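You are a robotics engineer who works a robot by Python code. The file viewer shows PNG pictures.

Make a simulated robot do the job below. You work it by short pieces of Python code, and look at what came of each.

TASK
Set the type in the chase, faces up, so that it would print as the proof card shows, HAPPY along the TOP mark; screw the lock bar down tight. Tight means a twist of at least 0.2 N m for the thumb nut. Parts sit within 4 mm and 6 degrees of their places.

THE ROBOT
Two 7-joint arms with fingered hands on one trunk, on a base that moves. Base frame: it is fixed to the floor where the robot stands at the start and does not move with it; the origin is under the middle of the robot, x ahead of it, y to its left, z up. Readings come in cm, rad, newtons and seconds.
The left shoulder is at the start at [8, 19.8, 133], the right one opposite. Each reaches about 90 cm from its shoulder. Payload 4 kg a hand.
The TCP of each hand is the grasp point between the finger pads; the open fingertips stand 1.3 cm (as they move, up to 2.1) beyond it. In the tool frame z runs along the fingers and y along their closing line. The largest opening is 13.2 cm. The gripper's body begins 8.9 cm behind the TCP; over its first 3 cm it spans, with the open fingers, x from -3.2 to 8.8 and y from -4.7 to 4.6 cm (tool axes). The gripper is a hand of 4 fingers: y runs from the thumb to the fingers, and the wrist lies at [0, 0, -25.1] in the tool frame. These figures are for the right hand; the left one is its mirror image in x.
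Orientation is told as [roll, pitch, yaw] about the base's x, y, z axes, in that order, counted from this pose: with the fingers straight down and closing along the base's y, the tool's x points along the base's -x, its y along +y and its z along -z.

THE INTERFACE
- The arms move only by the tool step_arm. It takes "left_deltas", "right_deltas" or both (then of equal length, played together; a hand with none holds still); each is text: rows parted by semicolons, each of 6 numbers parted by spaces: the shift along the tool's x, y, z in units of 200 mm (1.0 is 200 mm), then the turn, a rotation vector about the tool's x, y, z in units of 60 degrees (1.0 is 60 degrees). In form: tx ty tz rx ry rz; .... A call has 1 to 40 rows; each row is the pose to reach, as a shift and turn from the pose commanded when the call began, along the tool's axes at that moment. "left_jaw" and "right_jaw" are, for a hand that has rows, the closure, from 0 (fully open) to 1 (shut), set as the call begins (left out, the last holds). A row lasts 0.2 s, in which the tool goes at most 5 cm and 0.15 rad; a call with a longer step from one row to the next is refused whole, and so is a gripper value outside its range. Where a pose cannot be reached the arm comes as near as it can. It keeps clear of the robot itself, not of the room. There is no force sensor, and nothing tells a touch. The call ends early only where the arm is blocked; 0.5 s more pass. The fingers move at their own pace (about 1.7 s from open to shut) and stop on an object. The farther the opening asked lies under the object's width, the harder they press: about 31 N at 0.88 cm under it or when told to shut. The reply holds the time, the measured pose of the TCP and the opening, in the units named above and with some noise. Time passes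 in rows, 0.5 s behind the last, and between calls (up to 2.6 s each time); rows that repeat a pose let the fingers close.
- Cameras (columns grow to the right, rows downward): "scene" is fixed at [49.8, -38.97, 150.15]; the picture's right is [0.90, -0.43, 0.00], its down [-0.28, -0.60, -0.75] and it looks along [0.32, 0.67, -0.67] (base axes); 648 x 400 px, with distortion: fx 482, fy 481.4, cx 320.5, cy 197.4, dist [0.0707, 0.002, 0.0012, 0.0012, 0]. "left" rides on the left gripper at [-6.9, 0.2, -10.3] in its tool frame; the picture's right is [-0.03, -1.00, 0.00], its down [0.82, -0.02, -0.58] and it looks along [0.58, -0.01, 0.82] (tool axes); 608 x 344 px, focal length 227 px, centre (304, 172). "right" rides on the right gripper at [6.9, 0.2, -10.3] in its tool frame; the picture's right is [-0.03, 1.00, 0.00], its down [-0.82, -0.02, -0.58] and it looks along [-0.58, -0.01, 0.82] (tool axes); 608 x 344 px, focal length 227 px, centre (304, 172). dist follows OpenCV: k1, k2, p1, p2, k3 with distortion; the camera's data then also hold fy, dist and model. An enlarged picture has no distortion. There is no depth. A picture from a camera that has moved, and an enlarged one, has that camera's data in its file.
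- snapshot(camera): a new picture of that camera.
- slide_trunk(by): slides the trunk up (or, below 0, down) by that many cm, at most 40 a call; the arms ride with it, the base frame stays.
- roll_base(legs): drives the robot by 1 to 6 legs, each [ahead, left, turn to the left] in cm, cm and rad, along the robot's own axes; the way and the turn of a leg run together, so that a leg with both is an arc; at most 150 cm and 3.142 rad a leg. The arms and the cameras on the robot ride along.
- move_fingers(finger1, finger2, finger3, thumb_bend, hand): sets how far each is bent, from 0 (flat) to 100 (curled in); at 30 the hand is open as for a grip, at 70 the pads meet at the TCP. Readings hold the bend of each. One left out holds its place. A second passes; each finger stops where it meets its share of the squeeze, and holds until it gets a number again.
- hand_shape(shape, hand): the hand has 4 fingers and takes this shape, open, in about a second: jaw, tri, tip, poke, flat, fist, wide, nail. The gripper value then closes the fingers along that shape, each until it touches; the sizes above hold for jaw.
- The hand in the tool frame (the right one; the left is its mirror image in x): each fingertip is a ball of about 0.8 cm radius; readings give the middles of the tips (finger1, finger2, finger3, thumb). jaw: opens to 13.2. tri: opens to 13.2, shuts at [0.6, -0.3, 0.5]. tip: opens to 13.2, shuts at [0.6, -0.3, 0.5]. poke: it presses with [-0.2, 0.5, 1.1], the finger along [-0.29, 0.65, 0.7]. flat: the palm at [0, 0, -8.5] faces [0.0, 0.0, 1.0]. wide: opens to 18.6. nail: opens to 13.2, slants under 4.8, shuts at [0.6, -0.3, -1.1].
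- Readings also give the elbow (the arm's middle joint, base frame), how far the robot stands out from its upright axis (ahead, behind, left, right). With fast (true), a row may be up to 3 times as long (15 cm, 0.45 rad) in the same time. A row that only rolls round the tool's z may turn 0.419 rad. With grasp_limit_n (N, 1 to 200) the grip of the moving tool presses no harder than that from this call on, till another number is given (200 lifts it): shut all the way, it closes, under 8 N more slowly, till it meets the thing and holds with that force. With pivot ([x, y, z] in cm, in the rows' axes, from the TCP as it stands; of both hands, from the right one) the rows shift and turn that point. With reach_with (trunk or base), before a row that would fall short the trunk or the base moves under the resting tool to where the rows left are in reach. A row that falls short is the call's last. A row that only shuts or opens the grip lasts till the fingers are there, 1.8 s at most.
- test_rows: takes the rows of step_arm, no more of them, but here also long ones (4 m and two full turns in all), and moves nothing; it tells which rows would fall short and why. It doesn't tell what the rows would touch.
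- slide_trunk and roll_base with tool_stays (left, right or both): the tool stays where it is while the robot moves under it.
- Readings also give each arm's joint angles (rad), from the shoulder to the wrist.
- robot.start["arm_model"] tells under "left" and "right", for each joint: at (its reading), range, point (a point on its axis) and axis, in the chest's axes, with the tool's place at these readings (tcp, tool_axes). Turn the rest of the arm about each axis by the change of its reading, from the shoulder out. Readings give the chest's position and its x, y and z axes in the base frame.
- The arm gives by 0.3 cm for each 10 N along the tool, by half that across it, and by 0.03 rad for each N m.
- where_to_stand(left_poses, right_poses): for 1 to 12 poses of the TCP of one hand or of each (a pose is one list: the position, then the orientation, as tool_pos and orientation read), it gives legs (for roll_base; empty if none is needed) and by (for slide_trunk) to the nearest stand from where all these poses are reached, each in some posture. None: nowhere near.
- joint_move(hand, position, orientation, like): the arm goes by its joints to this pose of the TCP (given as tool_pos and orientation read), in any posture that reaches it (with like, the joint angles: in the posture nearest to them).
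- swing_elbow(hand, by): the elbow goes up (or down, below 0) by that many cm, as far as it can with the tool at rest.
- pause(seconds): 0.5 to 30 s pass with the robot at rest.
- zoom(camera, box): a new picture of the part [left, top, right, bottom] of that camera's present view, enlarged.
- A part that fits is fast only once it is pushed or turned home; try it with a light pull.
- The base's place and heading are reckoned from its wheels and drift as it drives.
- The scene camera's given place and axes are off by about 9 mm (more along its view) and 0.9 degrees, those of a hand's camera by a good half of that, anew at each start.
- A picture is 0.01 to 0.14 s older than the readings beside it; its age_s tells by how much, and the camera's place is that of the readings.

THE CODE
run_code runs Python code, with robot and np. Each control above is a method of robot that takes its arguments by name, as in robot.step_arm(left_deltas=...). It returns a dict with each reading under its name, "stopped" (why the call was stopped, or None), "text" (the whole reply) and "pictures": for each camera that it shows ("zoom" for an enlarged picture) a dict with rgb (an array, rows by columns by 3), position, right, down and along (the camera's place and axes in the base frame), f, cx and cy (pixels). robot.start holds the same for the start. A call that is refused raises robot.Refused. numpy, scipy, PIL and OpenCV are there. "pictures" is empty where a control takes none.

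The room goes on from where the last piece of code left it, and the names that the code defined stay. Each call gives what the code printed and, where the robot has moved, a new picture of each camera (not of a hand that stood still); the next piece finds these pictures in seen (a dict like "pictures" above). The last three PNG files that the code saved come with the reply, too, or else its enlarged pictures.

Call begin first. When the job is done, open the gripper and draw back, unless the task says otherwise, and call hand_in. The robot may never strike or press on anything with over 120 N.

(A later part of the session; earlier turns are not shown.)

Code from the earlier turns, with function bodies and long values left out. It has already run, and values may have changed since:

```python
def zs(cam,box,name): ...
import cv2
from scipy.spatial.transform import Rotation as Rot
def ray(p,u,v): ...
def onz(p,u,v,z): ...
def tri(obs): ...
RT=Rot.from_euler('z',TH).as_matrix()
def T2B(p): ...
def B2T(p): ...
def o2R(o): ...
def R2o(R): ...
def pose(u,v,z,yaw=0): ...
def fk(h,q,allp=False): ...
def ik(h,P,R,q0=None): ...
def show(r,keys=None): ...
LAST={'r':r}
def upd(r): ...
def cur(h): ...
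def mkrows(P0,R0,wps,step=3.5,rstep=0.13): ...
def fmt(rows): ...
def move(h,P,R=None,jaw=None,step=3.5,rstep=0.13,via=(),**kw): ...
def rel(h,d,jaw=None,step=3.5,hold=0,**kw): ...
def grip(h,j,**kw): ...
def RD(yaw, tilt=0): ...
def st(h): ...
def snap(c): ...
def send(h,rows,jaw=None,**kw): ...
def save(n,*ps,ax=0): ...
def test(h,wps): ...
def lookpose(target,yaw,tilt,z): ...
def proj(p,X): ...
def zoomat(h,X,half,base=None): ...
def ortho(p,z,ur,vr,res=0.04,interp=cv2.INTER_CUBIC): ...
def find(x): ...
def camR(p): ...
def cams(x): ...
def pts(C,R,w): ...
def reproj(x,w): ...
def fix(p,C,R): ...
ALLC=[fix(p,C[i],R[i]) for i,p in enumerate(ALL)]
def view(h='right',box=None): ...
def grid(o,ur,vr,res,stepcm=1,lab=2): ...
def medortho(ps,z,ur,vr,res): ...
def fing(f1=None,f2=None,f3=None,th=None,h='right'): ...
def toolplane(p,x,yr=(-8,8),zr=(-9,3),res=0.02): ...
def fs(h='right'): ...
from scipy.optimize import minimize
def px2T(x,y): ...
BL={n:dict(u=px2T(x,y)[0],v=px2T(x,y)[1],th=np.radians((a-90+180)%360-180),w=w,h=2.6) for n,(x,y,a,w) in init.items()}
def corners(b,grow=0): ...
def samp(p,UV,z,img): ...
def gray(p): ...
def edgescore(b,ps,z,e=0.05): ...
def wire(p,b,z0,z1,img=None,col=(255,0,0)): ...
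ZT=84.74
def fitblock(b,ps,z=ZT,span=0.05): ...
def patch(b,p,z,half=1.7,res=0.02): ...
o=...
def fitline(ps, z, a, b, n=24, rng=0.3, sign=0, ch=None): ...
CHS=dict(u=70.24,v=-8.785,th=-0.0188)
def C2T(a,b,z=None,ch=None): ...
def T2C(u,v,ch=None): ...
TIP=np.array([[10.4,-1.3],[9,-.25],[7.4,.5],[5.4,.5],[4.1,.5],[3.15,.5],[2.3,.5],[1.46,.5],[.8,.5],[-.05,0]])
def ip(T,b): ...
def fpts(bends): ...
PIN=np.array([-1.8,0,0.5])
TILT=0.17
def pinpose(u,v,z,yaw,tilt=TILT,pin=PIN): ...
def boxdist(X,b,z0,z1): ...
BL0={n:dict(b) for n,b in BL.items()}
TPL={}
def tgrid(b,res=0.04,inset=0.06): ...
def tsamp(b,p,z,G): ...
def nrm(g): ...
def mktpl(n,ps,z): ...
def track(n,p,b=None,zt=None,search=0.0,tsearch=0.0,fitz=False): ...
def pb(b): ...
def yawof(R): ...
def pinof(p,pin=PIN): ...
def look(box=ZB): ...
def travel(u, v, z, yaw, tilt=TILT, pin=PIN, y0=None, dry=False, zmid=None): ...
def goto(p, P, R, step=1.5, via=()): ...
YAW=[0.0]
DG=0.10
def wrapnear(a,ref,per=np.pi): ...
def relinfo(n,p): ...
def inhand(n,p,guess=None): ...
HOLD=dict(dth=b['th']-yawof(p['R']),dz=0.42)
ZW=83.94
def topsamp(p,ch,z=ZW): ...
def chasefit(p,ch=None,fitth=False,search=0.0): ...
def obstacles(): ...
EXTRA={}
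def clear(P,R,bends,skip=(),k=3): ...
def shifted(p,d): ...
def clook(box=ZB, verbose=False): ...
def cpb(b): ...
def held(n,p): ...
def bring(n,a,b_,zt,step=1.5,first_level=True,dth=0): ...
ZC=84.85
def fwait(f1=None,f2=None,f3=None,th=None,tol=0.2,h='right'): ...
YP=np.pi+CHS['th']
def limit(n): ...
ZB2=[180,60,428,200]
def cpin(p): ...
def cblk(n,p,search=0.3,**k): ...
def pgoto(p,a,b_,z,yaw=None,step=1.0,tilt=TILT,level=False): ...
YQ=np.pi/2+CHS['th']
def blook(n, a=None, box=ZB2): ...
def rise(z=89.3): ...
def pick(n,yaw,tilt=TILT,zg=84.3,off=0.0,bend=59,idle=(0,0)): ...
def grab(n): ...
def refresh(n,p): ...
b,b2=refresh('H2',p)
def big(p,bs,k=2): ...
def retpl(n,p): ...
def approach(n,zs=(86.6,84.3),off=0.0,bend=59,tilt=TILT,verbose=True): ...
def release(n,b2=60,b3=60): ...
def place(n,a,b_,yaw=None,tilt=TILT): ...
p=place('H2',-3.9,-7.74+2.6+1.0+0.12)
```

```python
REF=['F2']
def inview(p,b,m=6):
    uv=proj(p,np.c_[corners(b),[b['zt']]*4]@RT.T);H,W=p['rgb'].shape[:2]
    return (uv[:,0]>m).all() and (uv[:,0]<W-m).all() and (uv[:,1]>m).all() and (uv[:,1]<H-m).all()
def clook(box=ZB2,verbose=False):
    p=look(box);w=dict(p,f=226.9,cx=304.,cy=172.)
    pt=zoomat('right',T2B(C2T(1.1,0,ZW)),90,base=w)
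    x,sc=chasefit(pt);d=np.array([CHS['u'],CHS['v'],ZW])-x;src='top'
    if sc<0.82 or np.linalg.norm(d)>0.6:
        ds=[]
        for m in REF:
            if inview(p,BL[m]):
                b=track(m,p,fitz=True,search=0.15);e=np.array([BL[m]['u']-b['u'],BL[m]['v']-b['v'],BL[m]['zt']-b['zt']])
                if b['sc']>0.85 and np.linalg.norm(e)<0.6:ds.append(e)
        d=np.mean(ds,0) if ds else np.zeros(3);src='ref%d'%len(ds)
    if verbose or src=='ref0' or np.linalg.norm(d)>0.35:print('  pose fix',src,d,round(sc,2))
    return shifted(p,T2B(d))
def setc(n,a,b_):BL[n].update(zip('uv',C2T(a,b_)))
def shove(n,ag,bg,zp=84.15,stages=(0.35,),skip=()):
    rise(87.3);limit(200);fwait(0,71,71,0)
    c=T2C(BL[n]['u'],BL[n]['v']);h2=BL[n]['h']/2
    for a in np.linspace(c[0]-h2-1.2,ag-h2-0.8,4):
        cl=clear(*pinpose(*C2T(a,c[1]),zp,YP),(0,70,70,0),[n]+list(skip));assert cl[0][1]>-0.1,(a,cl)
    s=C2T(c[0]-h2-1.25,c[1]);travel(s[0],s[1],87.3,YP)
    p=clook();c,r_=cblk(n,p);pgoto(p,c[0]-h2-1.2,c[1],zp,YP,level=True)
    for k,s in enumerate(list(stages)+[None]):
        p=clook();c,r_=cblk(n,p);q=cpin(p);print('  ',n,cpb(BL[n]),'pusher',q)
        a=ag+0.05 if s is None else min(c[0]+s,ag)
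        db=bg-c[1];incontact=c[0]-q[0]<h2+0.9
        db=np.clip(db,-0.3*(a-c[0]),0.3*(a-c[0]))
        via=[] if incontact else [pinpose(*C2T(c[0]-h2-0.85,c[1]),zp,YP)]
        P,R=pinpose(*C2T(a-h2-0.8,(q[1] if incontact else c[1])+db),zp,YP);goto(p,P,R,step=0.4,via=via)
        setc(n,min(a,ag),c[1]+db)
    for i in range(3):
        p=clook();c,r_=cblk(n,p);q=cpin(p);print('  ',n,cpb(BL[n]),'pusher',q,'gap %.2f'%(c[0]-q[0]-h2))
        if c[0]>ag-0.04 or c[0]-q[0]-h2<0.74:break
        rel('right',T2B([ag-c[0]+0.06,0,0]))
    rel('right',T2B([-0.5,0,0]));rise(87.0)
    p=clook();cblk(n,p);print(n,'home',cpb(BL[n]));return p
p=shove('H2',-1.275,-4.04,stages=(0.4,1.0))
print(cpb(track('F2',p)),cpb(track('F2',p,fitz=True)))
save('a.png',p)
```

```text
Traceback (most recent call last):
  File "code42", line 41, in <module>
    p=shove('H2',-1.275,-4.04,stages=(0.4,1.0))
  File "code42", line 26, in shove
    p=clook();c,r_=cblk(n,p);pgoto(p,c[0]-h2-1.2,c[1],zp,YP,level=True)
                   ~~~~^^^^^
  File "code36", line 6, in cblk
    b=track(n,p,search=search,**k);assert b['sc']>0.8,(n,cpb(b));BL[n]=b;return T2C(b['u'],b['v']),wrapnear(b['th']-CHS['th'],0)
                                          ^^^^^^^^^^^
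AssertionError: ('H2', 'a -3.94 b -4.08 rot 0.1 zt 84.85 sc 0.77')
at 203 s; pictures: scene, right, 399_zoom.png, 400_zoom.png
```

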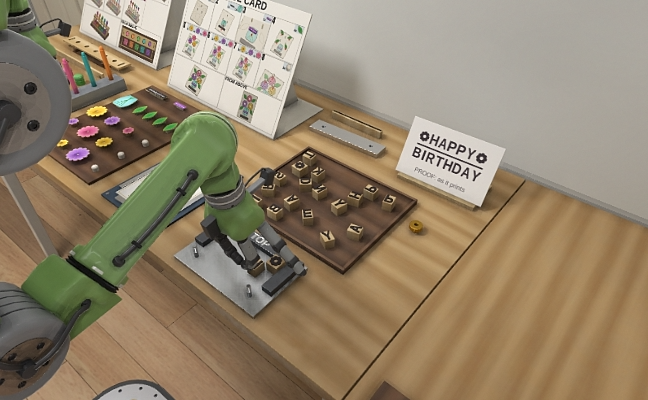

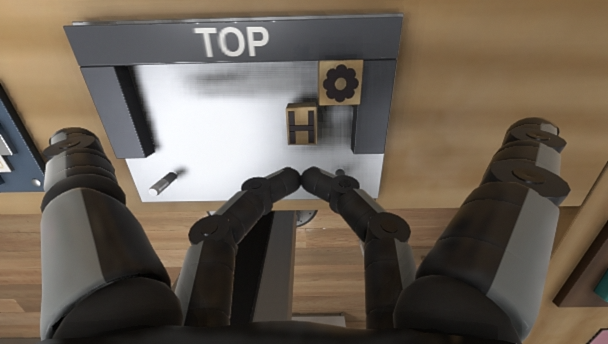

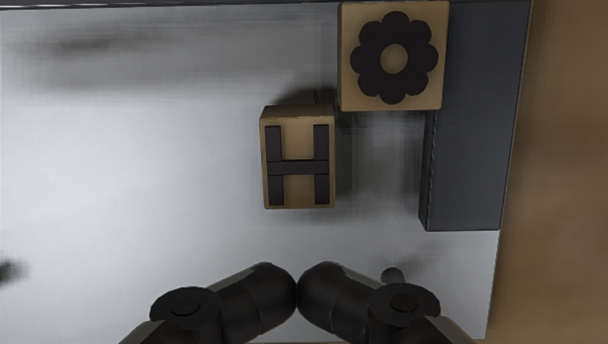

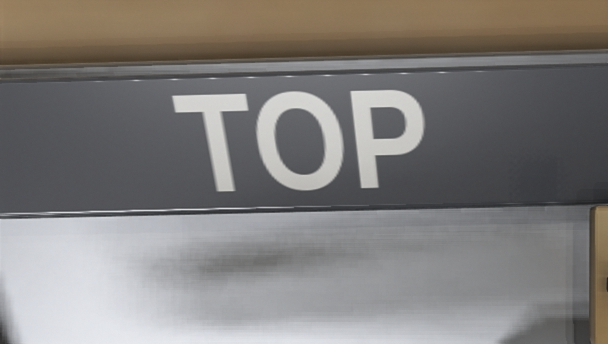

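```python
HG=0.19
def tsamp(b,p,z,G):
    c,s=np.cos(b['th']),np.sin(b['th']);A,D_=G;UV=np.c_[b['u']+c*A-s*D_,b['v']+s*A+c*D_];z0=z-DG
    g0,ok=samp(p,UV,z0,gray(p));g1,ok1=samp(p,UV,z0+HG,gray(p))
    return np.maximum(g0,g1),ok&ok1
keep=BL;BL=BL0
for n in BL0:TPL[n]=mktpl(n,ALLC[:9],ZT+DG)[:2]
print([(n,round(mktpl(n,ALLC[:9],ZT+DG)[2],2)) for n in BL0])
BL=keep
p=clook();print(cpb(track('H2',p)),cpb(track('H2',p,fitz=True)),cpb(track('F2',p,fitz=True)),sep='\n')
p=shove('H2',-1.275,-4.04,stages=(0.4,1.0))
print(cpb(track('F2',p)),cpb(track('F2',p,fitz=True)))
save('a.png',big(p,[BL['H2'],track('F2',p)]))
```

```text
[('T', np.float64(0.98)), ('F1', np.float64(0.99)), ('K', np.float64(0.98)), ('F2', np.float64(0.99)), ('P1', np.float64(0.97)), ('P2', np.float64(0.98)), ('H1', np.float64(0.97)), ('H2', np.float64(0.98)), ('Y1', np.float64(0.98)), ('D', np.float64(0.97)), ('N', np.float64(0.98)), ('S', np.float64(0.97)), ('R', np.float64(0.98)), ('A2', np.float64(0.99)), ('E', np.float64(0.99)), ('A1', np.float64(0.98)), ('Y2', np.float64(0.99)), ('B', np.float64(0.98)), ('I', np.float64(0.98))]
a -4.01 b -4.06 rot 0.4 zt 84.85 sc 0.85
a -4.03 b -4.05 rot -0.0 zt 84.72 sc 0.86
a -1.26 b -6.44 rot 0.5 zt 85.01 sc 0.98
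   H2 a -3.93 b -4.05 rot 0.6 zt 84.85 sc 0.89 pusher [-6.47  -4.023 84.125]
Traceback (most recent call last):
  File "code43", line 12, in <module>
    p=shove('H2',-1.275,-4.04,stages=(0.4,1.0))
  File "code42", line 28, in shove
    p=clook();c,r_=cblk(n,p);q=cpin(p);print('  ',n,cpb(BL[n]),'pusher',q)
                   ~~~~^^^^^
  File "code36", line 6, in cblk
    b=track(n,p,search=search,**k);assert b['sc']>0.8,(n,cpb(b));BL[n]=b;return T2C(b['u'],b['v']),wrapnear(b['th']-CHS['th'],0)
                                          ^^^^^^^^^^^
AssertionError: ('H2', 'a -3.53 b -4.06 rot 0.2 zt 84.85 sc 0.79')
at 207 s; pictures: scene, right, 411_zoom.png, 413_zoom.png, 414_zoom.png
```

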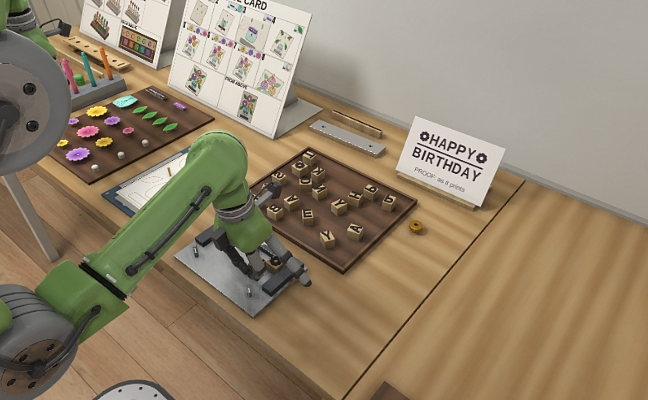

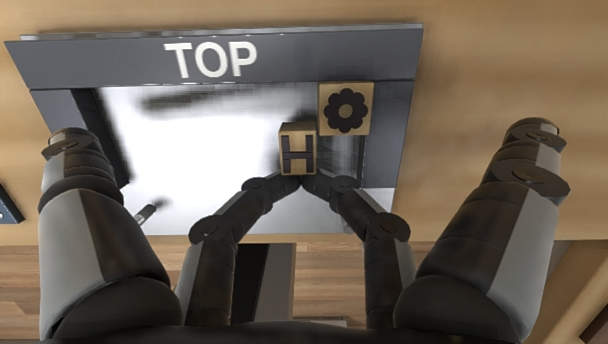

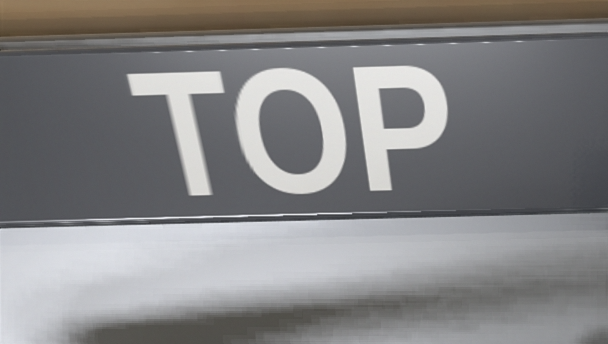

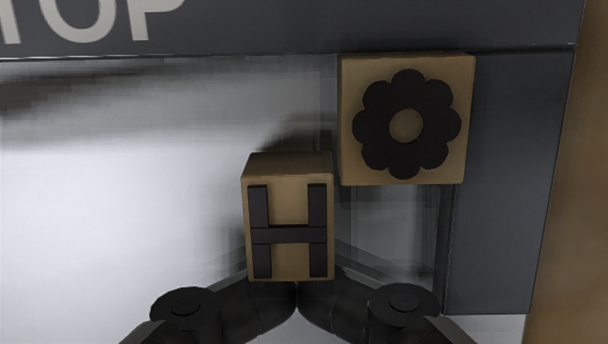

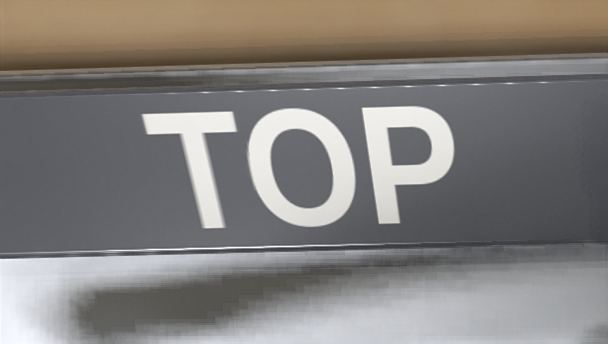

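```python
def yel(p):
    if 'y' not in p:
        a=p['rgb'].astype(float);p['y']=np.clip(a[...,0]-a[...,2],0,None)
    return p['y']
def tsamp(b,p,z,G):
    c,s=np.cos(b['th']),np.sin(b['th']);A,D_=G;UV=np.c_[b['u']+c*A-s*D_,b['v']+s*A+c*D_];z0=z-DG
    g0,ok=samp(p,UV,z0,yel(p));g1,ok1=samp(p,UV,z0+HG,yel(p))
    return np.maximum(g0,g1),ok&ok1
keep=BL;BL=BL0
for n in BL0:TPL[n]=mktpl(n,ALLC[:9],ZT+DG)[:2]
print([(n,round(float(mktpl(n,ALLC[:9],ZT+DG)[2]),2)) for n in BL0])
BL=keep
p=clook();print(cpb(track('H2',p,search=0.3)),cpb(track('H2',p,fitz=True,search=0.3)),cpb(track('F2',p,fitz=True)),sep='\n')
ims=[]
for n in BL0:
    G,T_=TPL[n];k=len(np.unique(G[0]));o=T_.reshape(k,-1)[::-1,::-1];o=(o-o.min())/(o.max()-o.min())*255;ims.append(cv2.resize(np.pad(o,2),None,fx=1,fy=1))
b=track('H2',p,search=0.3);o=tsamp(b,p,ZC+DG,TPL['H2'][0])[0].reshape(k,-1)[::-1,::-1];ims.append(np.pad(o/o.max()*255,2))
save('a.png',np.hstack(ims).astype(np.uint8))
```

```text
[('T', 0.98), ('F1', 0.99), ('K', 0.98), ('F2', 0.99), ('P1', 0.97), ('P2', 0.98), ('H1', 0.97), ('H2', 0.98), ('Y1', 0.99), ('D', 0.97), ('N', 0.98), ('S', 0.97), ('R', 0.98), ('A2', 0.99), ('E', 0.99), ('A1', 0.98), ('Y2', 0.99), ('B', 0.98), ('I', 0.99)]
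a -3.55 b -4.05 rot 0.2 zt 84.85 sc 0.89
a -3.76 b -4.02 rot 0.2 zt 84.38 sc 0.92
a -1.23 b -6.42 rot 0.3 zt 85.04 sc 0.97
at 207 s; pictures: a.png
```

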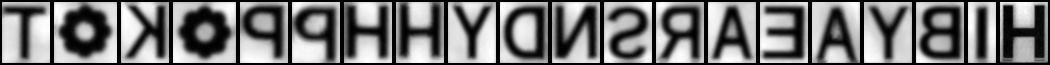

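```python
def feat(p):
    if 'ft' not in p:p['ft']=np.minimum(gray(p),2.5*yel(p))
    return p['ft']
def tsamp(b,p,z,G):
    c,s=np.cos(b['th']),np.sin(b['th']);A,D_=G;UV=np.c_[b['u']+c*A-s*D_,b['v']+s*A+c*D_];z0=z-DG
    g0,ok=samp(p,UV,z0,feat(p));g1,ok1=samp(p,UV,z0+HG,feat(p));g=np.maximum(g0,g1);hi=np.percentile(g,85)+1e-6
    return np.clip(g/hi,0.35,0.8),ok&ok1
def edgescore(b,ps,z,e=0.05):
    t=np.linspace(0.1,0.9,16)[:,None];s=0
    ci,co=corners(b,-e),corners(b,e)
    I_=np.vstack([ci[k]*(1-t)+ci[(k+1)%4]*t for k in range(4)]);O_=np.vstack([co[k]*(1-t)+co[(k+1)%4]*t for k in range(4)])
    for p in ps:
        a,ok=samp(p,I_,z,feat(p));c,ok2=samp(p,O_,z,feat(p))
        if ok.all() and ok2.all(): s+=np.mean(a-c)
    return s
keep=BL;BL=BL0
for n in BL0:TPL[n]=mktpl(n,ALLC[:9],ZT+DG)[:2]
BL=keep
print(cpb(track('H2',p,search=0.3)),cpb(track('H2',p,fitz=True,search=0.3)),cpb(track('F2',p,fitz=True)),sep='\n')
setc('H2',-3.53,-4.05)
b,b2=refresh('H2',p);f1,f2=refresh('F2',p)
save('a.png',big(p,[b,b2,f2]))
print(cpb(b2),cpb(f2))
```

```text
a -3.54 b -4.05 rot 0.4 zt 84.85 sc 0.87
a -3.66 b -4.03 rot 0.1 zt 84.57 sc 0.90
a -1.24 b -6.42 rot 0.4 zt 85.01 sc 0.98
  rect - glyph [-0.024  0.012 -0.519 -0.158]
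  rect - glyph [ 0.007 -0.015  0.078 -0.071]
a -3.56 b -4.04 rot 0.1 zt 84.69 sc 0.87 a -1.27 b -6.47 rot 0.0 zt 84.78 sc 0.97
at 207 s; pictures: a.png
```

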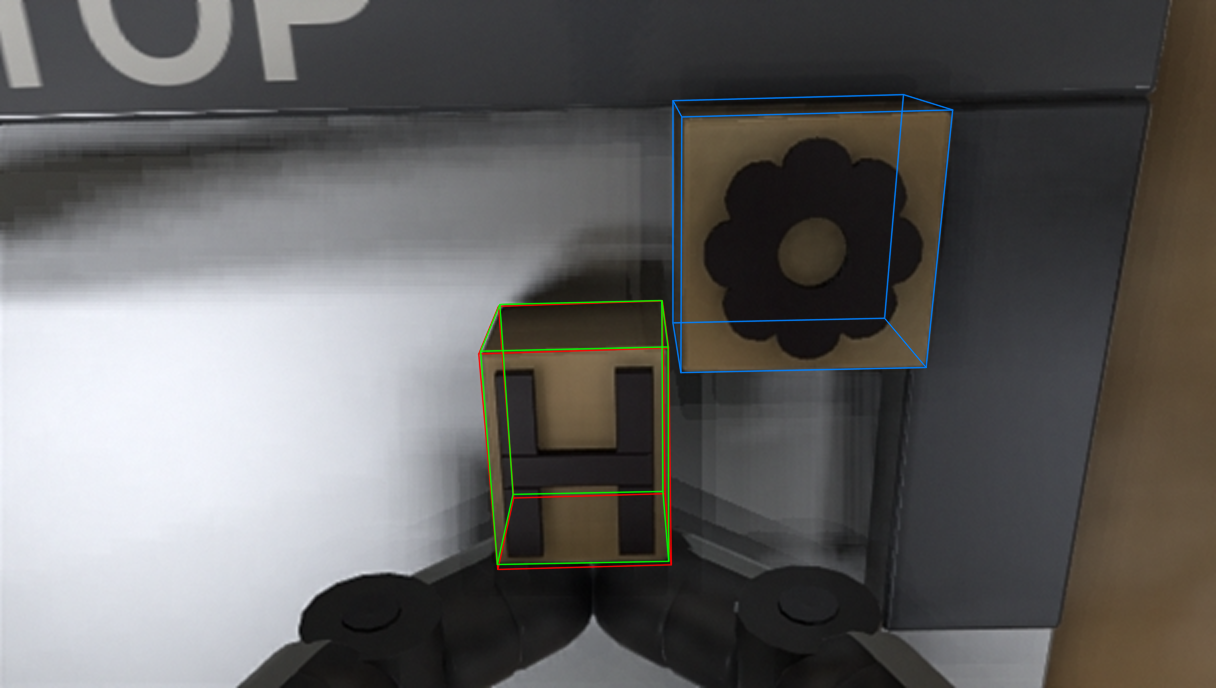

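```python
def retpl(n,p):
    b=track(n,p,search=0.15)
    b2,_=fitblock(b,[p],b['zt'],0.03)
    if np.hypot(b2['u']-b['u'],b2['v']-b['v'])>0.12 or abs(b2['th']-b['th'])>0.04:print('  rect fit off',pb(b),pb(b2));b2=b
    G=tgrid(b2);TPL[n]=(G,nrm(tsamp(b2,p,b2['zt']+DG,G)[0]));BL[n]=b2
retpl('H2',p);retpl('F2',p)
def shove(n,ag,bg,zp=84.15,stages=(0.35,),skip=(),resume=False):
    h2=BL[n]['h']/2
    if not resume:
        rise(87.3);limit(200);fwait(0,71,71,0)
        c=T2C(BL[n]['u'],BL[n]['v'])
        for a in np.linspace(c[0]-h2-1.2,ag-h2-0.8,4):
            cl=clear(*pinpose(*C2T(a,c[1]),zp,YP),(0,70,70,0),[n]+list(skip));assert cl[0][1]>-0.1,(a,cl)
        s=C2T(c[0]-h2-1.25,c[1]);travel(s[0],s[1],87.3,YP)
        p=clook();c,r_=cblk(n,p);pgoto(p,c[0]-h2-1.2,c[1],zp,YP,level=True)
    for k,s in enumerate(list(stages)+[None]):
        p=clook();c,r_=cblk(n,p);q=cpin(p);print('  ',n,cpb(BL[n]),'pusher',q)
        a=ag+0.05 if s is None else min(c[0]+s,ag)
        db=bg-c[1];incontact=c[0]-q[0]<h2+0.9
        db=np.clip(db,-0.3*(a-c[0]),0.3*(a-c[0]))
        via=[] if incontact else [pinpose(*C2T(c[0]-h2-0.85,c[1]),zp,YP)]
        P,R=pinpose(*C2T(a-h2-0.8,(q[1] if incontact else c[1])+db),zp,YP);goto(p,P,R,step=0.4,via=via)
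        setc(n,min(a,ag),c[1]+db)
    for i in range(3):
        p=clook();c,r_=cblk(n,p);q=cpin(p);print('  ',n,cpb(BL[n]),'pusher',q,'gap %.2f'%(c[0]-q[0]-h2))
        if c[0]>ag-0.03 or c[0]-q[0]-h2<0.72:break
        rel('right',T2B([ag-c[0]+0.06,0,0]))
    rel('right',T2B([-0.5,0,0]));rise(87.0)
    p=clook();cblk(n,p);print(n,'home',cpb(BL[n]));return p
def cblk(n,p,search=0.3,**k):
    b=track(n,p,search=search,**k);assert b['sc']>0.7,(n,cpb(b));BL[n]=b;return T2C(b['u'],b['v']),wrapnear(b['th']-CHS['th'],0)
p=shove('H2',-1.275,-4.04,stages=(1.0,),resume=True)
print(cpb(track('F2',p)),cpb(track('F2',p,fitz=True)))
save('a.png',p)
```

```text
H2 a -3.50 b -4.05 rot 0.1 zt 84.85 sc 1.00 pusher [-5.585 -4.101 84.094]
   H2 a -2.58 b -4.06 rot 0.0 zt 84.85 sc 0.99 pusher [-4.662 -4.086 84.27 ]
   H2 a -1.23 b -4.04 rot 0.1 zt 84.85 sc 0.99 pusher [-3.292 -4.114 84.116] gap 0.78
H2 home a -1.22 b -4.04 rot 0.0 zt 84.85 sc 0.99
a -1.23 b -6.44 rot 0.2 zt 84.85 sc 0.99 a -1.23 b -6.44 rot 0.2 zt 84.84 sc 0.99
at 211 s; pictures: scene, right, a.png
```

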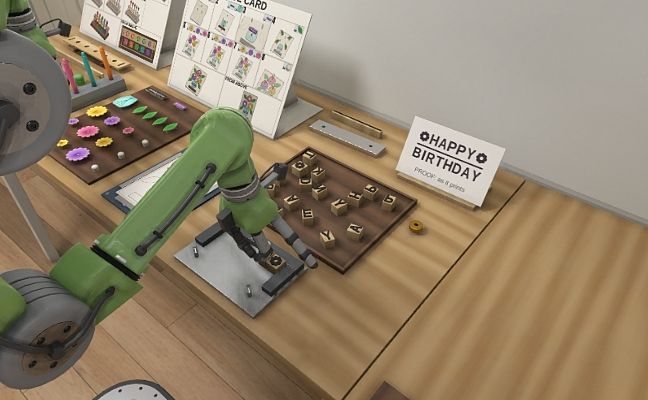

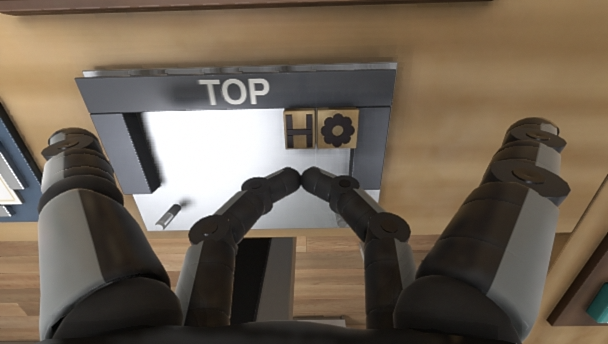

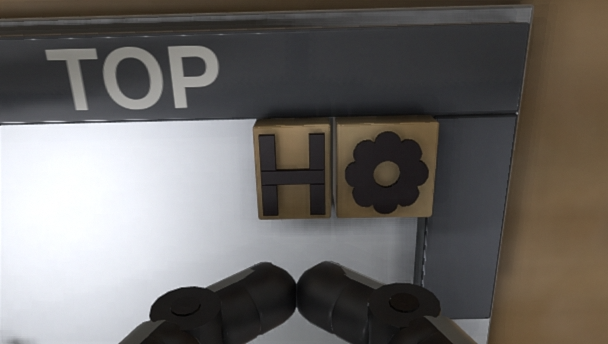

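```python
ims=[]
for z in [83.0,83.2,83.4,83.6]:
    ims.append(np.hstack([grid(ortho(ALLC[i],z,(75,80),(-26,-21),0.025),(75,80),(-26,-21),0.025,lab=1) for i in (0,3,4,7,8)]))
save('a.png',*ims)
```

```text
at 211 s; pictures: a.png
```

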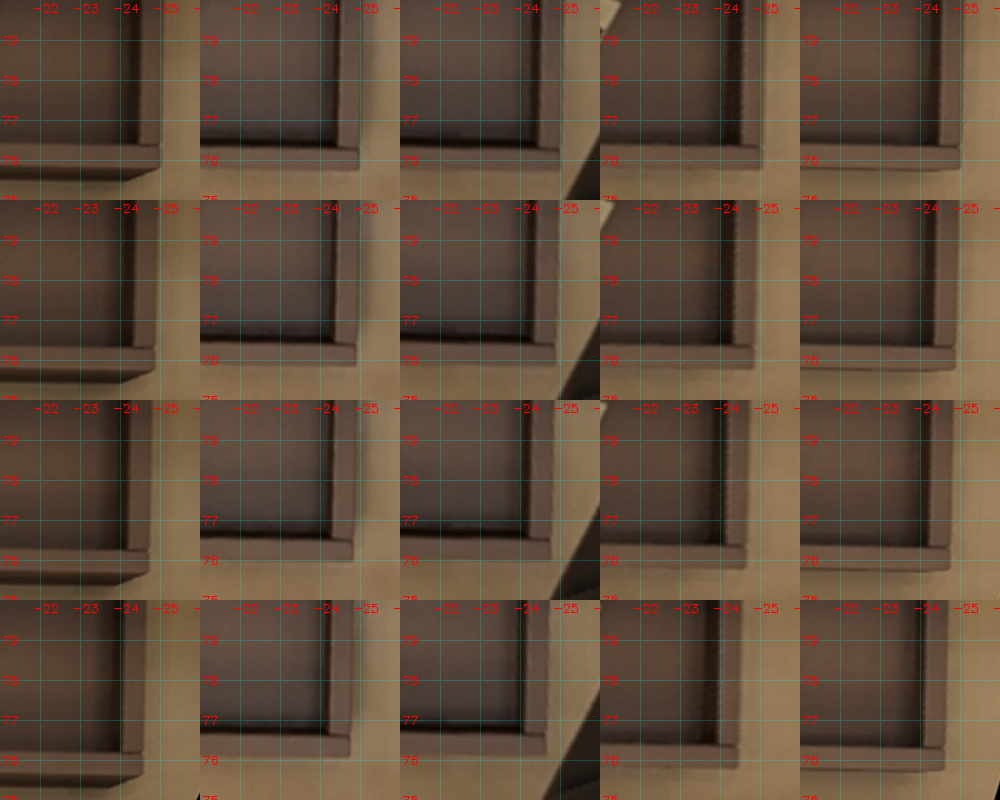

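```python
AH=-1.23
def bof(n):return T2C(BL[n]['u'],BL[n]['v'])[1]
def do1(n,yaw,prev,gap=0.09,**k):
    p=pick(n,yaw,**k);retpl(n,look());grab(n)
    bg=bof(prev)+BL[prev]['w']/2+BL[n]['w']/2+gap
    p0=place(n,-3.9,bg+0.05)
    p=shove(n,AH,bg,stages=(0.4,1.0));REF.append(n)
    return p0,p
REF=['F2','H2'];cblk('F2',p)
p0,p=do1('A1',3.37,'H2');save('a.png',p0,p)
```

```text
A1 yaw 3.37 [('Y2', 1.52), ('E', 1.88), ('N', 2.66)]
  A1 u 84.08 v -21.27 th 103.2 zt 84.74 sc 0.95 off x 0.25 y -0.02 z 89.46 yawerr -0.3
  A1 u 84.13 v -21.37 th 102.9 zt 84.74 sc 0.94 off x -0.05 y 0.06 z 86.07 yawerr 0.3
  A1 u 84.25 v -21.18 th 102.9 zt 84.74 sc 0.94 off x -0.08 y -0.00 z 84.29 yawerr -0.1
218.2 [0.0, 62.0, 63.0, 30.0] 18.61 [[1.76, 10.41, -1.31], [-1.82, 1.88, 0.7], [-1.75, -1.83, 0.8], [1.85, -9.8, -0.86]]
A1 in hand: u 84.30 v -21.31 th 103.8 zt 87.37 sc 0.99 dx 0.18 dy 0.10 dz 0.61 dth 1.0
place yaw 1.55 [('H2', 0.31), ('wallT', 0.41), ('floor', 0.72)]
A1 held a -4.17 b -1.99 rot 1.0 zt 89.91 sc 0.97 dz 0.47
A1 held a -3.96 b -1.92 rot -0.0 zt 87.27 sc 0.98 dz 0.48
A1 held a -3.77 b -1.84 rot -0.0 zt 85.52 sc 0.97 dz 0.49
A1 down a -3.98 b -1.82 rot -0.1 zt 84.87 sc 0.97 dz 0.47
A1 placed a -3.89 b -1.90 rot -0.8 zt 84.85 sc 0.98
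   A1 a -3.91 b -1.88 rot -0.8 zt 84.85 sc 0.97 pusher [-6.304 -1.882 84.285]
   A1 a -3.60 b -1.91 rot 0.6 zt 84.85 sc 0.95 pusher [-5.646 -1.963 84.168]
   A1 a -2.71 b -1.90 rot 0.3 zt 84.85 sc 0.96 pusher [-4.768 -1.971 84.107]
   A1 a -1.24 b -1.95 rot 0.0 zt 84.85 sc 0.93 pusher [-3.189 -2.018 84.196] gap 0.67
A1 home a -1.26 b -1.95 rot 0.1 zt 84.85 sc 0.93
at 239 s; pictures: scene, right, a.png
```

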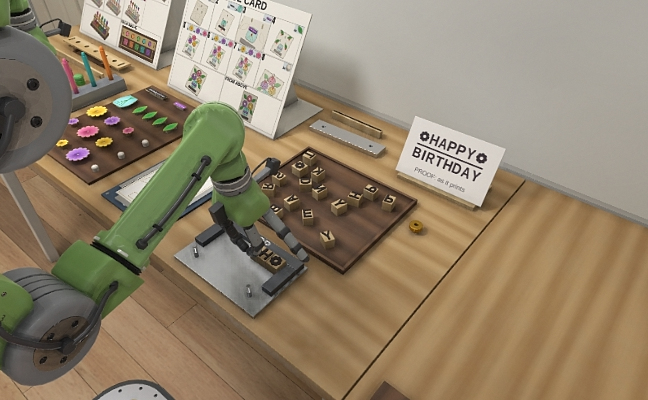

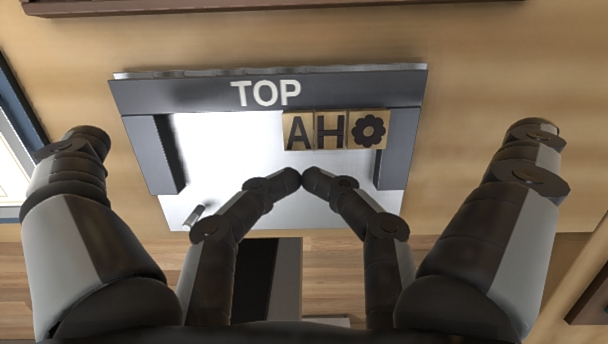

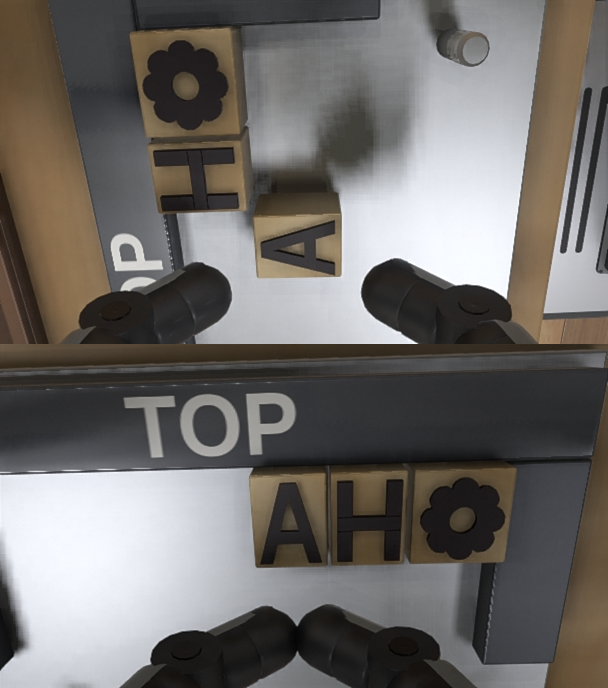

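```python
EXTRA['holder']=(dict(u=108.3,v=-25,th=-0.02,h=6.5,w=18),82,83.6)
b=BL['P2']
for yaw in(-1.38,1.76):
  for tilt,idle in[(0.17,(0,0)),(0.3,(15,15)),(0.35,(25,25)),(0.4,(30,30))]:
    P,R=pinpose(b['u'],b['v'],84.3,yaw,tilt);print(yaw,tilt,idle,clear(P,R,(idle[0],59,59,idle[1]),['P2']))
rise()
print(travel(b['u'],b['v'],89.3,-1.38,0.35,dry=True))
print(travel(b['u'],b['v'],89.3,1.76,0.35,dry=True))
```

```text
-1.38 0.17 (0, 0) [('card', 0.56), ('holder', 2.27), ('P1', 2.39)]
-1.38 0.3 (15, 15) [('card', 1.93), ('holder', 2.08), ('P1', 2.39)]
-1.38 0.35 (25, 25) [('P1', 2.39), ('holder', 2.53), ('card', 2.99)]
-1.38 0.4 (30, 30) [('P1', 2.39), ('holder', 2.91), ('card', 3.34)]
1.76 0.17 (0, 0) [('card', -0.79), ('holder', 2.26), ('P1', 2.4)]
1.76 0.3 (15, 15) [('card', 0.58), ('holder', 1.67), ('P1', 2.39)]
1.76 0.35 (25, 25) [('card', 1.61), ('holder', 1.65), ('P1', 2.37)]
1.76 0.4 (30, 30) [('holder', 1.88), ('card', 2.13), ('P1', 2.36)]
right hand would fall short: row 24, 25, 26, 27, 28, 29, 30, 31, 32, 33 (row 24: joint 3, 7 at its end (1 is at the shoulder); short by 0.3 cm and 2.356 rad; another posture of the arm reaches the last pose; with reach_with the robot looks for a place from which the rows are in reach)
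right fingertips at the last pose, as now bent (base frame): [[102.3, 29.4, 92.3], [96.2, 21.5, 89.3], [95.0, 20.7, 89.3], [85.9, 17.5, 92.0]]
every row is in reach
at 239 s; pictures: scene, right
```

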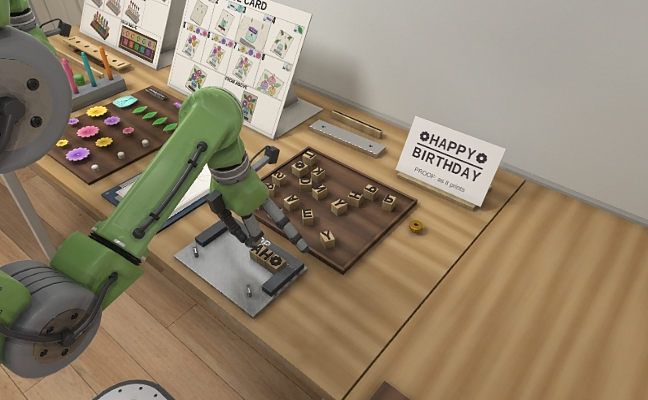

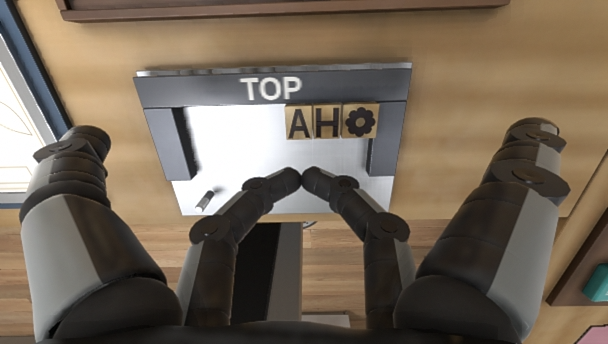

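```python
def travel(u,v,z,yaw,tilt=TILT,pin=PIN,dry=False):
    P0,R0=cur('right');a=B2T(P0+R0@pin);y0=YAW[0]
    t0=np.arcsin(np.clip(R0[2,0],-1,1));b=np.array([u,v,z]);n=int(max(1,np.ceil(abs(yaw-y0)/0.14),np.ceil(np.linalg.norm(b-a)/3.5),np.ceil(abs(tilt-t0)/0.1)))
    wps=[pinpose(*(a+(b-a)*s),y0+(yaw-y0)*s,t0+(tilt-t0)*s,pin) for s in np.arange(1,n+1)/n]
    if dry:return test('right',wps)
    for i in range(0,n,20):
        P0,R0=cur('right');send('right',mkrows(P0,R0,wps[i:i+20],step=4.9,rstep=0.149))
        w=wps[i:i+20][-1];p,rr=cur('right');e=np.linalg.norm(p-w[0]);er=np.linalg.norm(Rot.from_matrix(rr@w[1].T).as_rotvec())
        if e>0.7 or er>0.03:
            YAW[0]=yawof(rr);raise RuntimeError('travel fell short %.2f %.3f'%(e,er))
    YAW[0]=yaw
def pick(n,yaw,tilt=TILT,zg=84.3,off=0.0,bend=59,idle=(0,0),tol=-0.1):
    b=BL[n];yaw=wrapnear(b['th']+np.pi/2,yaw);HOLD.update(tilt=tilt,idle=idle)
    P,R=pinpose(b['u'],b['v'],zg,yaw,tilt);P=P+R[:,1]*off
    cl=clear(P,R,(idle[0],bend,bend,idle[1]),[n]);print(n,'yaw %.2f'%yaw,cl);assert cl[0][1]>tol
    rise();fwait(idle[0],bend,bend,idle[1])
    if b['u']>90:travel(87,b['v'],89.3,yaw,tilt)
    travel(b['u'],b['v'],89.3,yaw,tilt)
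    return approach(n,zs=(86.2,zg),off=off,bend=None,tilt=tilt)
def place(n,a,b_,yaw=None):
    tilt=HOLD['tilt'];idle=HOLD['idle']
    yaw=wrapnear(CHS['th']-HOLD['dth'],YQ if yaw is None else yaw,2*np.pi if BL[n].get('sym') is None else np.pi)
    if yaw>3.5:yaw-=2*np.pi
    s=C2T(a,b_);cl=clear(*pinpose(*s,84.4,yaw,tilt),(idle[0],60,60,idle[1]),[n]);print('place yaw %.2f'%yaw,cl);assert cl[0][1]>-0.05
    P,R=cur('right');q=B2T(P+R@PIN)
    if q[0]>90:travel(87,q[1],89.3,YAW[0],tilt)
    travel(s[0],s[1],89.3,yaw,tilt)
    bring(n,a,b_,87.3);bring(n,a,b_,85.5);bring(n,a,b_,ZC-0.06,step=0.35)
    p=clook();b=held(n,p);print(n,'down',cpb(b),'dz %.2f'%b['dz'])
    if b['zt']>ZC+0.1:
        rel('right',[0,0,ZC-0.05-b['zt']],step=0.2);p=clook();b=held(n,p);print(n,'down',cpb(b),'dz %.2f'%b['dz'])
    assert b['zt']<ZC+0.2
    BL[n]=dict(b,zt=ZC);release(n);rise(87.3)
    p=clook(ZB2);cblk(n,p);print(n,'placed',cpb(BL[n]));return p
p0,p=do1('P2',-1.38,'A1',tilt=0.3,idle=(15,15));save('a.png',p0,p)
```

```text
P2 yaw -1.38 [('card', 1.95), ('holder', 2.09), ('P1', 2.38)]
  P2 u 95.32 v -21.71 th -169.1 zt 84.74 sc 0.95 off x -0.14 y -0.03 z 89.42 yawerr 0.1
  P2 u 95.54 v -21.71 th -169.0 zt 84.74 sc 0.95 off x 0.06 y -0.00 z 86.12 yawerr 0.1
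  P2 u 95.43 v -21.74 th -168.9 zt 84.74 sc 0.95 off x 0.05 y -0.02 z 84.32 yawerr -0.0
253.6 [15.0, 62.0, 63.0, 22.0] 16.79 [[1.85, 8.9, -0.16], [-1.8, 1.85, 0.84], [-1.78, -1.77, 0.8], [1.84, -9.43, -0.54]]
P2 in hand: u 95.40 v -21.88 th -167.8 zt 87.13 sc 1.00 dx -0.01 dy 0.06 dz 0.33 dth 1.0
place yaw 1.55 [('A1', 0.3), ('wallT', 0.47), ('floor', 0.82)]
  pose fix top [-0.242  0.035  0.44 ] 0.87
P2 held a -4.07 b 0.13 rot 0.4 zt 90.15 sc 0.99 dz 0.30
P2 held a -3.69 b 0.16 rot 0.3 zt 87.03 sc 0.99 dz 0.29
P2 held a -3.92 b 0.19 rot -0.2 zt 85.48 sc 0.99 dz 0.28
P2 down a -3.92 b 0.21 rot -0.2 zt 84.82 sc 0.99 dz 0.30
P2 placed a -3.91 b 0.18 rot -0.3 zt 84.85 sc 0.99
   P2 a -3.90 b 0.19 rot -0.8 zt 84.85 sc 0.97 pusher [-6.35   0.338 84.056]
   P2 a -3.61 b 0.18 rot 0.8 zt 84.85 sc 0.96 pusher [-5.685  0.166 84.253]
   P2 a -2.58 b 0.14 rot 0.6 zt 84.85 sc 0.96 pusher [-4.657  0.04  84.095]
   P2 a -1.22 b 0.11 rot 0.2 zt 84.85 sc 0.95 pusher [-3.243  0.013 84.211] gap 0.75
P2 home a -1.24 b 0.11 rot 0.0 zt 84.85 sc 0.96
at 278 s; pictures: scene, right, a.png
```

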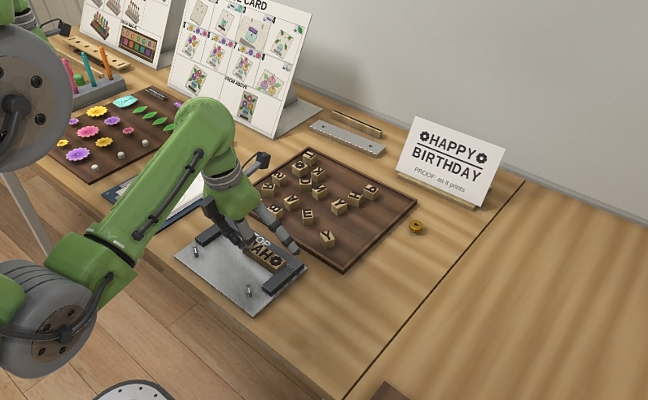

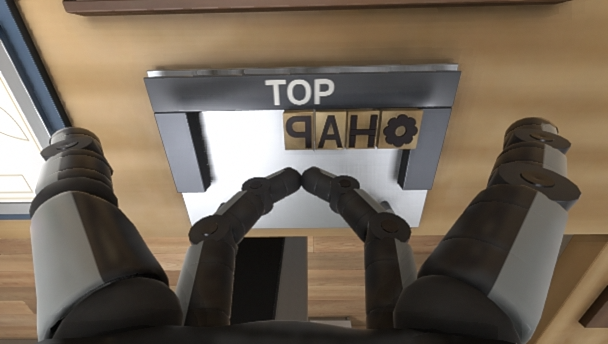

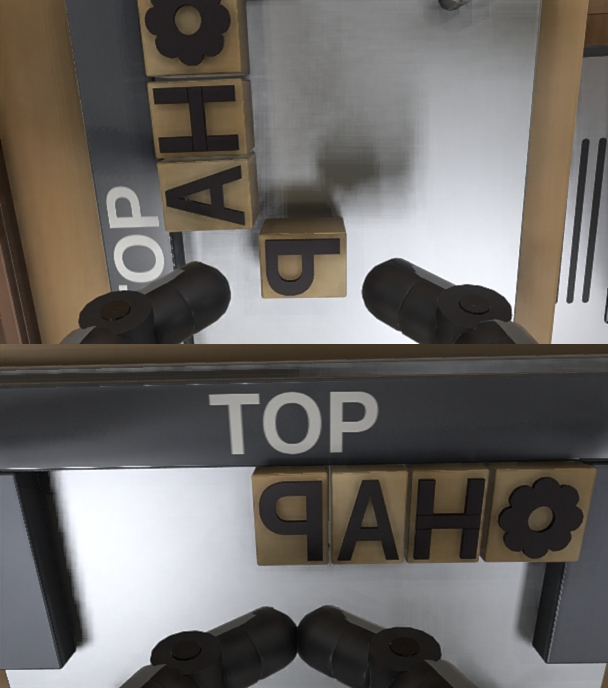

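```python
rise();b=BL['P1']
t=test('right',[pinpose(87,b['v'],89.3,1.5),pinpose(b['u'],b['v'],89.3,0.3),pinpose(b['u']+0.3,b['v'],84,0.3)]);print(t)
p0,p=do1('P1',0.02 if t.startswith('every') else 3.16,'P2');save('a.png',p0,p)
p0,p=do1('Y2',2.62,'P1');save('b.png',p0,p)
```

```text
every row is in reach
P1 yaw 0.02 [('K', 1.36), ('N', 2.04), ('H1', 2.06)]
  P1 u 95.72 v -16.90 th -89.4 zt 84.74 sc 0.97 off x -0.09 y 0.03 z 89.26 yawerr 0.4
  P1 u 95.78 v -17.05 th -89.3 zt 84.74 sc 0.97 off x -0.07 y -0.03 z 86.21 yawerr -0.1
  P1 u 95.81 v -17.00 th -88.4 zt 84.74 sc 0.97 off x 0.04 y 0.04 z 84.51 yawerr -0.4
293.0 [1.0, 63.0, 62.0, 31.0] 18.4 [[1.8, 10.25, -1.35], [-1.85, 1.97, 0.82], [-1.8, -1.97, 0.84], [1.74, -9.63, -0.82]]
P1 in hand: u 95.79 v -17.14 th -88.5 zt 87.31 sc 1.00 dx 0.02 dy -0.01 dz 0.51 dth 0.4
place yaw 1.54 [('P2', 0.3), ('wallT', 0.48), ('floor', 0.82)]
P1 held a -4.13 b 2.15 rot -0.5 zt 89.89 sc 0.99 dz 0.54
P1 held a -3.91 b 2.25 rot 0.1 zt 87.25 sc 0.99 dz 0.57
P1 held a -3.93 b 2.24 rot 0.1 zt 85.63 sc 0.99 dz 0.56
P1 down a -3.88 b 2.24 rot 0.1 zt 84.96 sc 0.98 dz 0.56
P1 down a -3.89 b 2.28 rot 0.7 zt 84.88 sc 0.98 dz 0.69
fingers not there [[1.8, 10.25, -1.35], [-1.83, 2.2, 0.82], [-1.84, -2.14, 0.87], [1.84, -9.81, -1.14]]
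P1 placed a -3.85 b 2.36 rot 0.6 zt 84.85 sc 0.99
   P1 a -3.79 b 2.40 rot 0.2 zt 84.85 sc 0.94 pusher [-6.333  2.454 84.094]
   P1 a -3.41 b 2.38 rot -0.1 zt 84.85 sc 0.96 pusher [-5.456  2.255 84.139]
   P1 a -2.50 b 2.32 rot 0.3 zt 84.85 sc 0.96 pusher [-4.545  2.063 84.189]
   P1 a -1.24 b 2.33 rot -0.2 zt 84.85 sc 0.94 pusher [-3.242  1.977 84.127] gap 0.73
P1 home a -1.25 b 2.32 rot -0.3 zt 84.85 sc 0.93
Y2 yaw 2.62 [('E', 0.97), ('N', 1.73), ('Y1', 2.23)]
  Y2 u 79.39 v -18.37 th 60.2 zt 84.74 sc 0.96 off x 0.18 y -0.03 z 89.45 yawerr -0.1
  Y2 u 79.40 v -18.34 th 60.2 zt 84.74 sc 0.96 off x -0.21 y -0.03 z 86.10 yawerr -0.0
  Y2 u 79.33 v -18.39 th 60.1 zt 84.74 sc 0.95 off x 0.06 y -0.02 z 84.38 yawerr 0.1
327.8 [1.0, 62.0, 63.0, 14.0] 19.04 [[1.8, 10.25, -1.35], [-1.87, 1.88, 0.85], [-1.82, -1.89, 0.8], [1.83, -10.18, -1.18]]
Y2 in hand: u 79.38 v -18.48 th 60.3 zt 87.23 sc 1.00 dx 0.08 dy 0.01 dz 0.37 dth 0.2
place yaw 1.55 [('P1', 0.31), ('wallT', 0.48), ('floor', 0.82)]
  pose fix top [-0.191 -0.066  0.297] 0.94
Y2 held a -4.26 b 4.29 rot 0.1 zt 89.67 sc 0.99 dz 0.15
Y2 held a -3.81 b 4.62 rot 0.0 zt 87.33 sc 0.99 dz 0.20
Y2 held a -3.84 b 4.46 rot 0.1 zt 85.31 sc 0.99 dz 0.17
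Y2 down a -3.93 b 4.47 rot 0.2 zt 84.78 sc 0.99 dz 0.15
Y2 placed a -3.92 b 4.38 rot 0.4 zt 84.85 sc 0.98
   Y2 a -3.85 b 4.38 rot 0.5 zt 84.85 sc 0.96 pusher [-6.278  4.497 84.323]
   Y2 a -3.56 b 4.40 rot 0.4 zt 84.85 sc 0.96 pusher [-5.618  4.343 84.021]
   Y2 a -2.41 b 4.38 rot 0.2 zt 84.85 sc 0.96 pusher [-4.502  4.327 84.112]
   Y2 a -1.26 b 4.41 rot 0.4 zt 84.85 sc 0.95 pusher [-3.31   4.376 84.154] gap 0.78
Y2 home a -1.24 b 4.40 rot 0.2 zt 84.85 sc 0.95
at 348 s; pictures: scene, right, a.png, b.png
```

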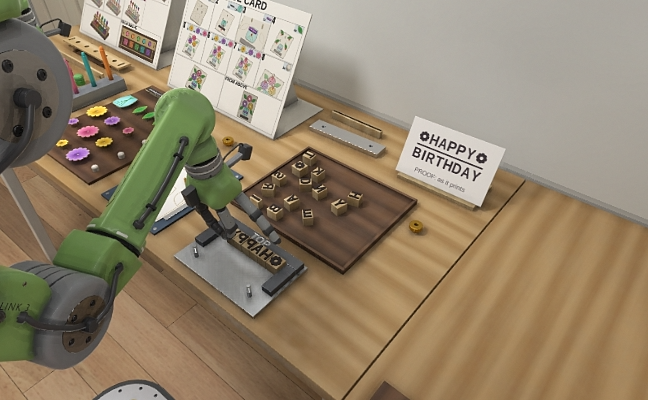

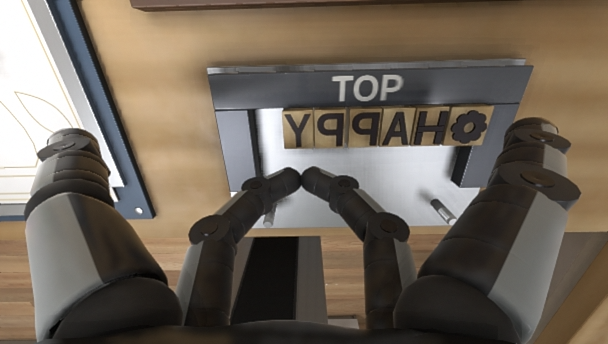

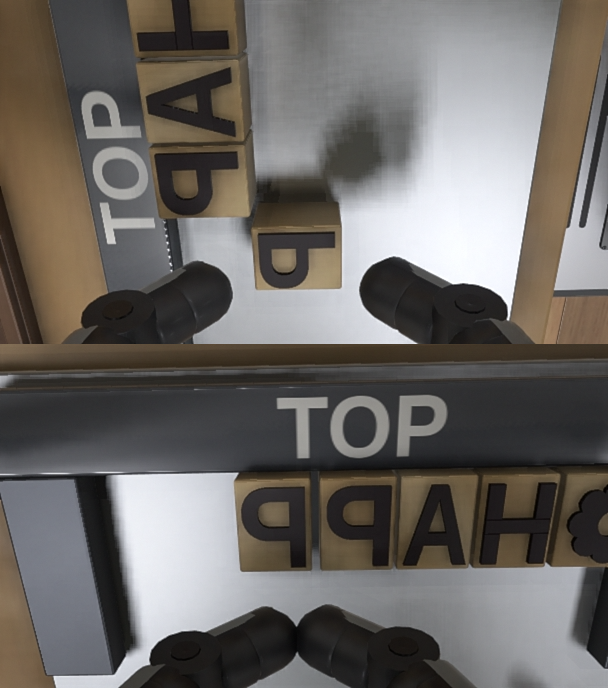

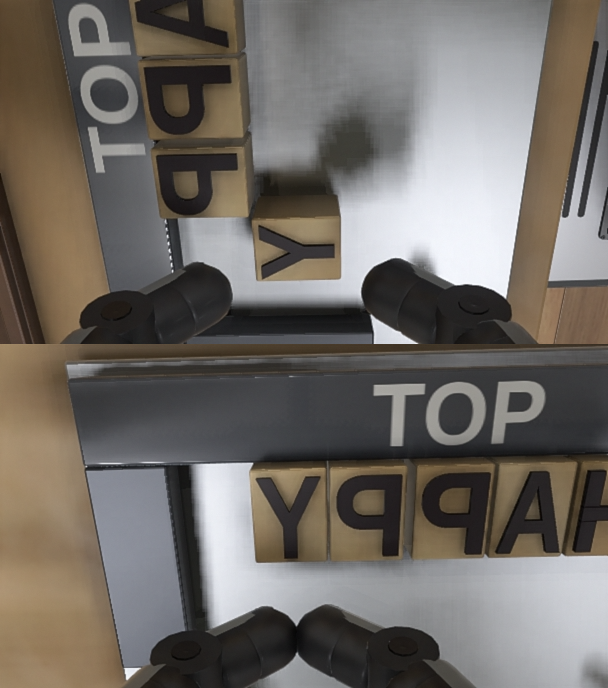

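```python
def release(n,b2=59,b3=59):
    limit(200);fing(None,b2,b3,None)
    for i in range(4):
        ft=np.array(LAST['r']['right_fingertips'])
        if abs(ft[1,1]-ip(TIP,b2)[0])<0.25 and abs(-ft[2,1]-ip(TIP,b3)[0])<0.25:return
        if i==1:fing(None,b2,b3,None)
        else:upd(robot.pause(seconds=0.6))
    print('release?',LAST['r']['right_fingertips'])
n='Y2'
rise(87.3);s=C2T(-1.6,bof(n)+2.15);print(clear(*pinpose(*s,84.45,YQ),(0,70,70,0)))
travel(s[0],s[1],87.3,YQ)
REF=['P2','P1','Y2']
p=clook(verbose=True);c,r_=cblk(n,p);pgoto(p,-1.65,c[1]+2.15,85.4,YQ,level=True)
p=clook(verbose=True);c,r_=cblk(n,p);print(c,cpin(p));pgoto(p,-1.65,c[1]+2.1,84.45,YQ)
p=clook(verbose=True);c,r_=cblk(n,p);print(c,cpin(p));p0=p
pgoto(p,-1.65,3.86+1.8,84.45,YQ,step=0.25)
def rowinfo(names,p,search=0.3):
    for m in names:
        if inview(p,BL[m]):
            b=track(m,p,search=search);print(' ',m,cpb(b))
            if b['sc']>0.8:BL[m]=b
REF=[]
p=clook(verbose=True);setc('Y2',AH,3.9);setc('P1',AH,1.9);setc('P2',AH,-0.1);rowinfo(['Y2','P1','P2'],p);print(cpin(p))
save('a.png',p0,p)
```

```text
[('wallT', 0.07), ('Y2', 0.33), ('wallL', 0.46)]
  pose fix top [-0.107 -0.038  0.033] 0.95
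  pose fix top [-0.001  0.095  0.001] 0.92
[-1.262  4.388] [-1.613  6.524 85.492]
  pose fix top [-0.066 -0.075 -0.035] 0.9
[-1.277  4.398] [-1.583  6.487 84.404]
  pose fix top [-0.052  0.053 -0.033] 0.88
  Y2 a -1.37 b 3.97 rot 0.5 zt 84.85 sc 0.97
  P1 a -1.33 b 1.94 rot 1.0 zt 84.85 sc 0.97
[-1.826  5.748 84.49 ]
at 354 s; pictures: scene, right, a.png
```

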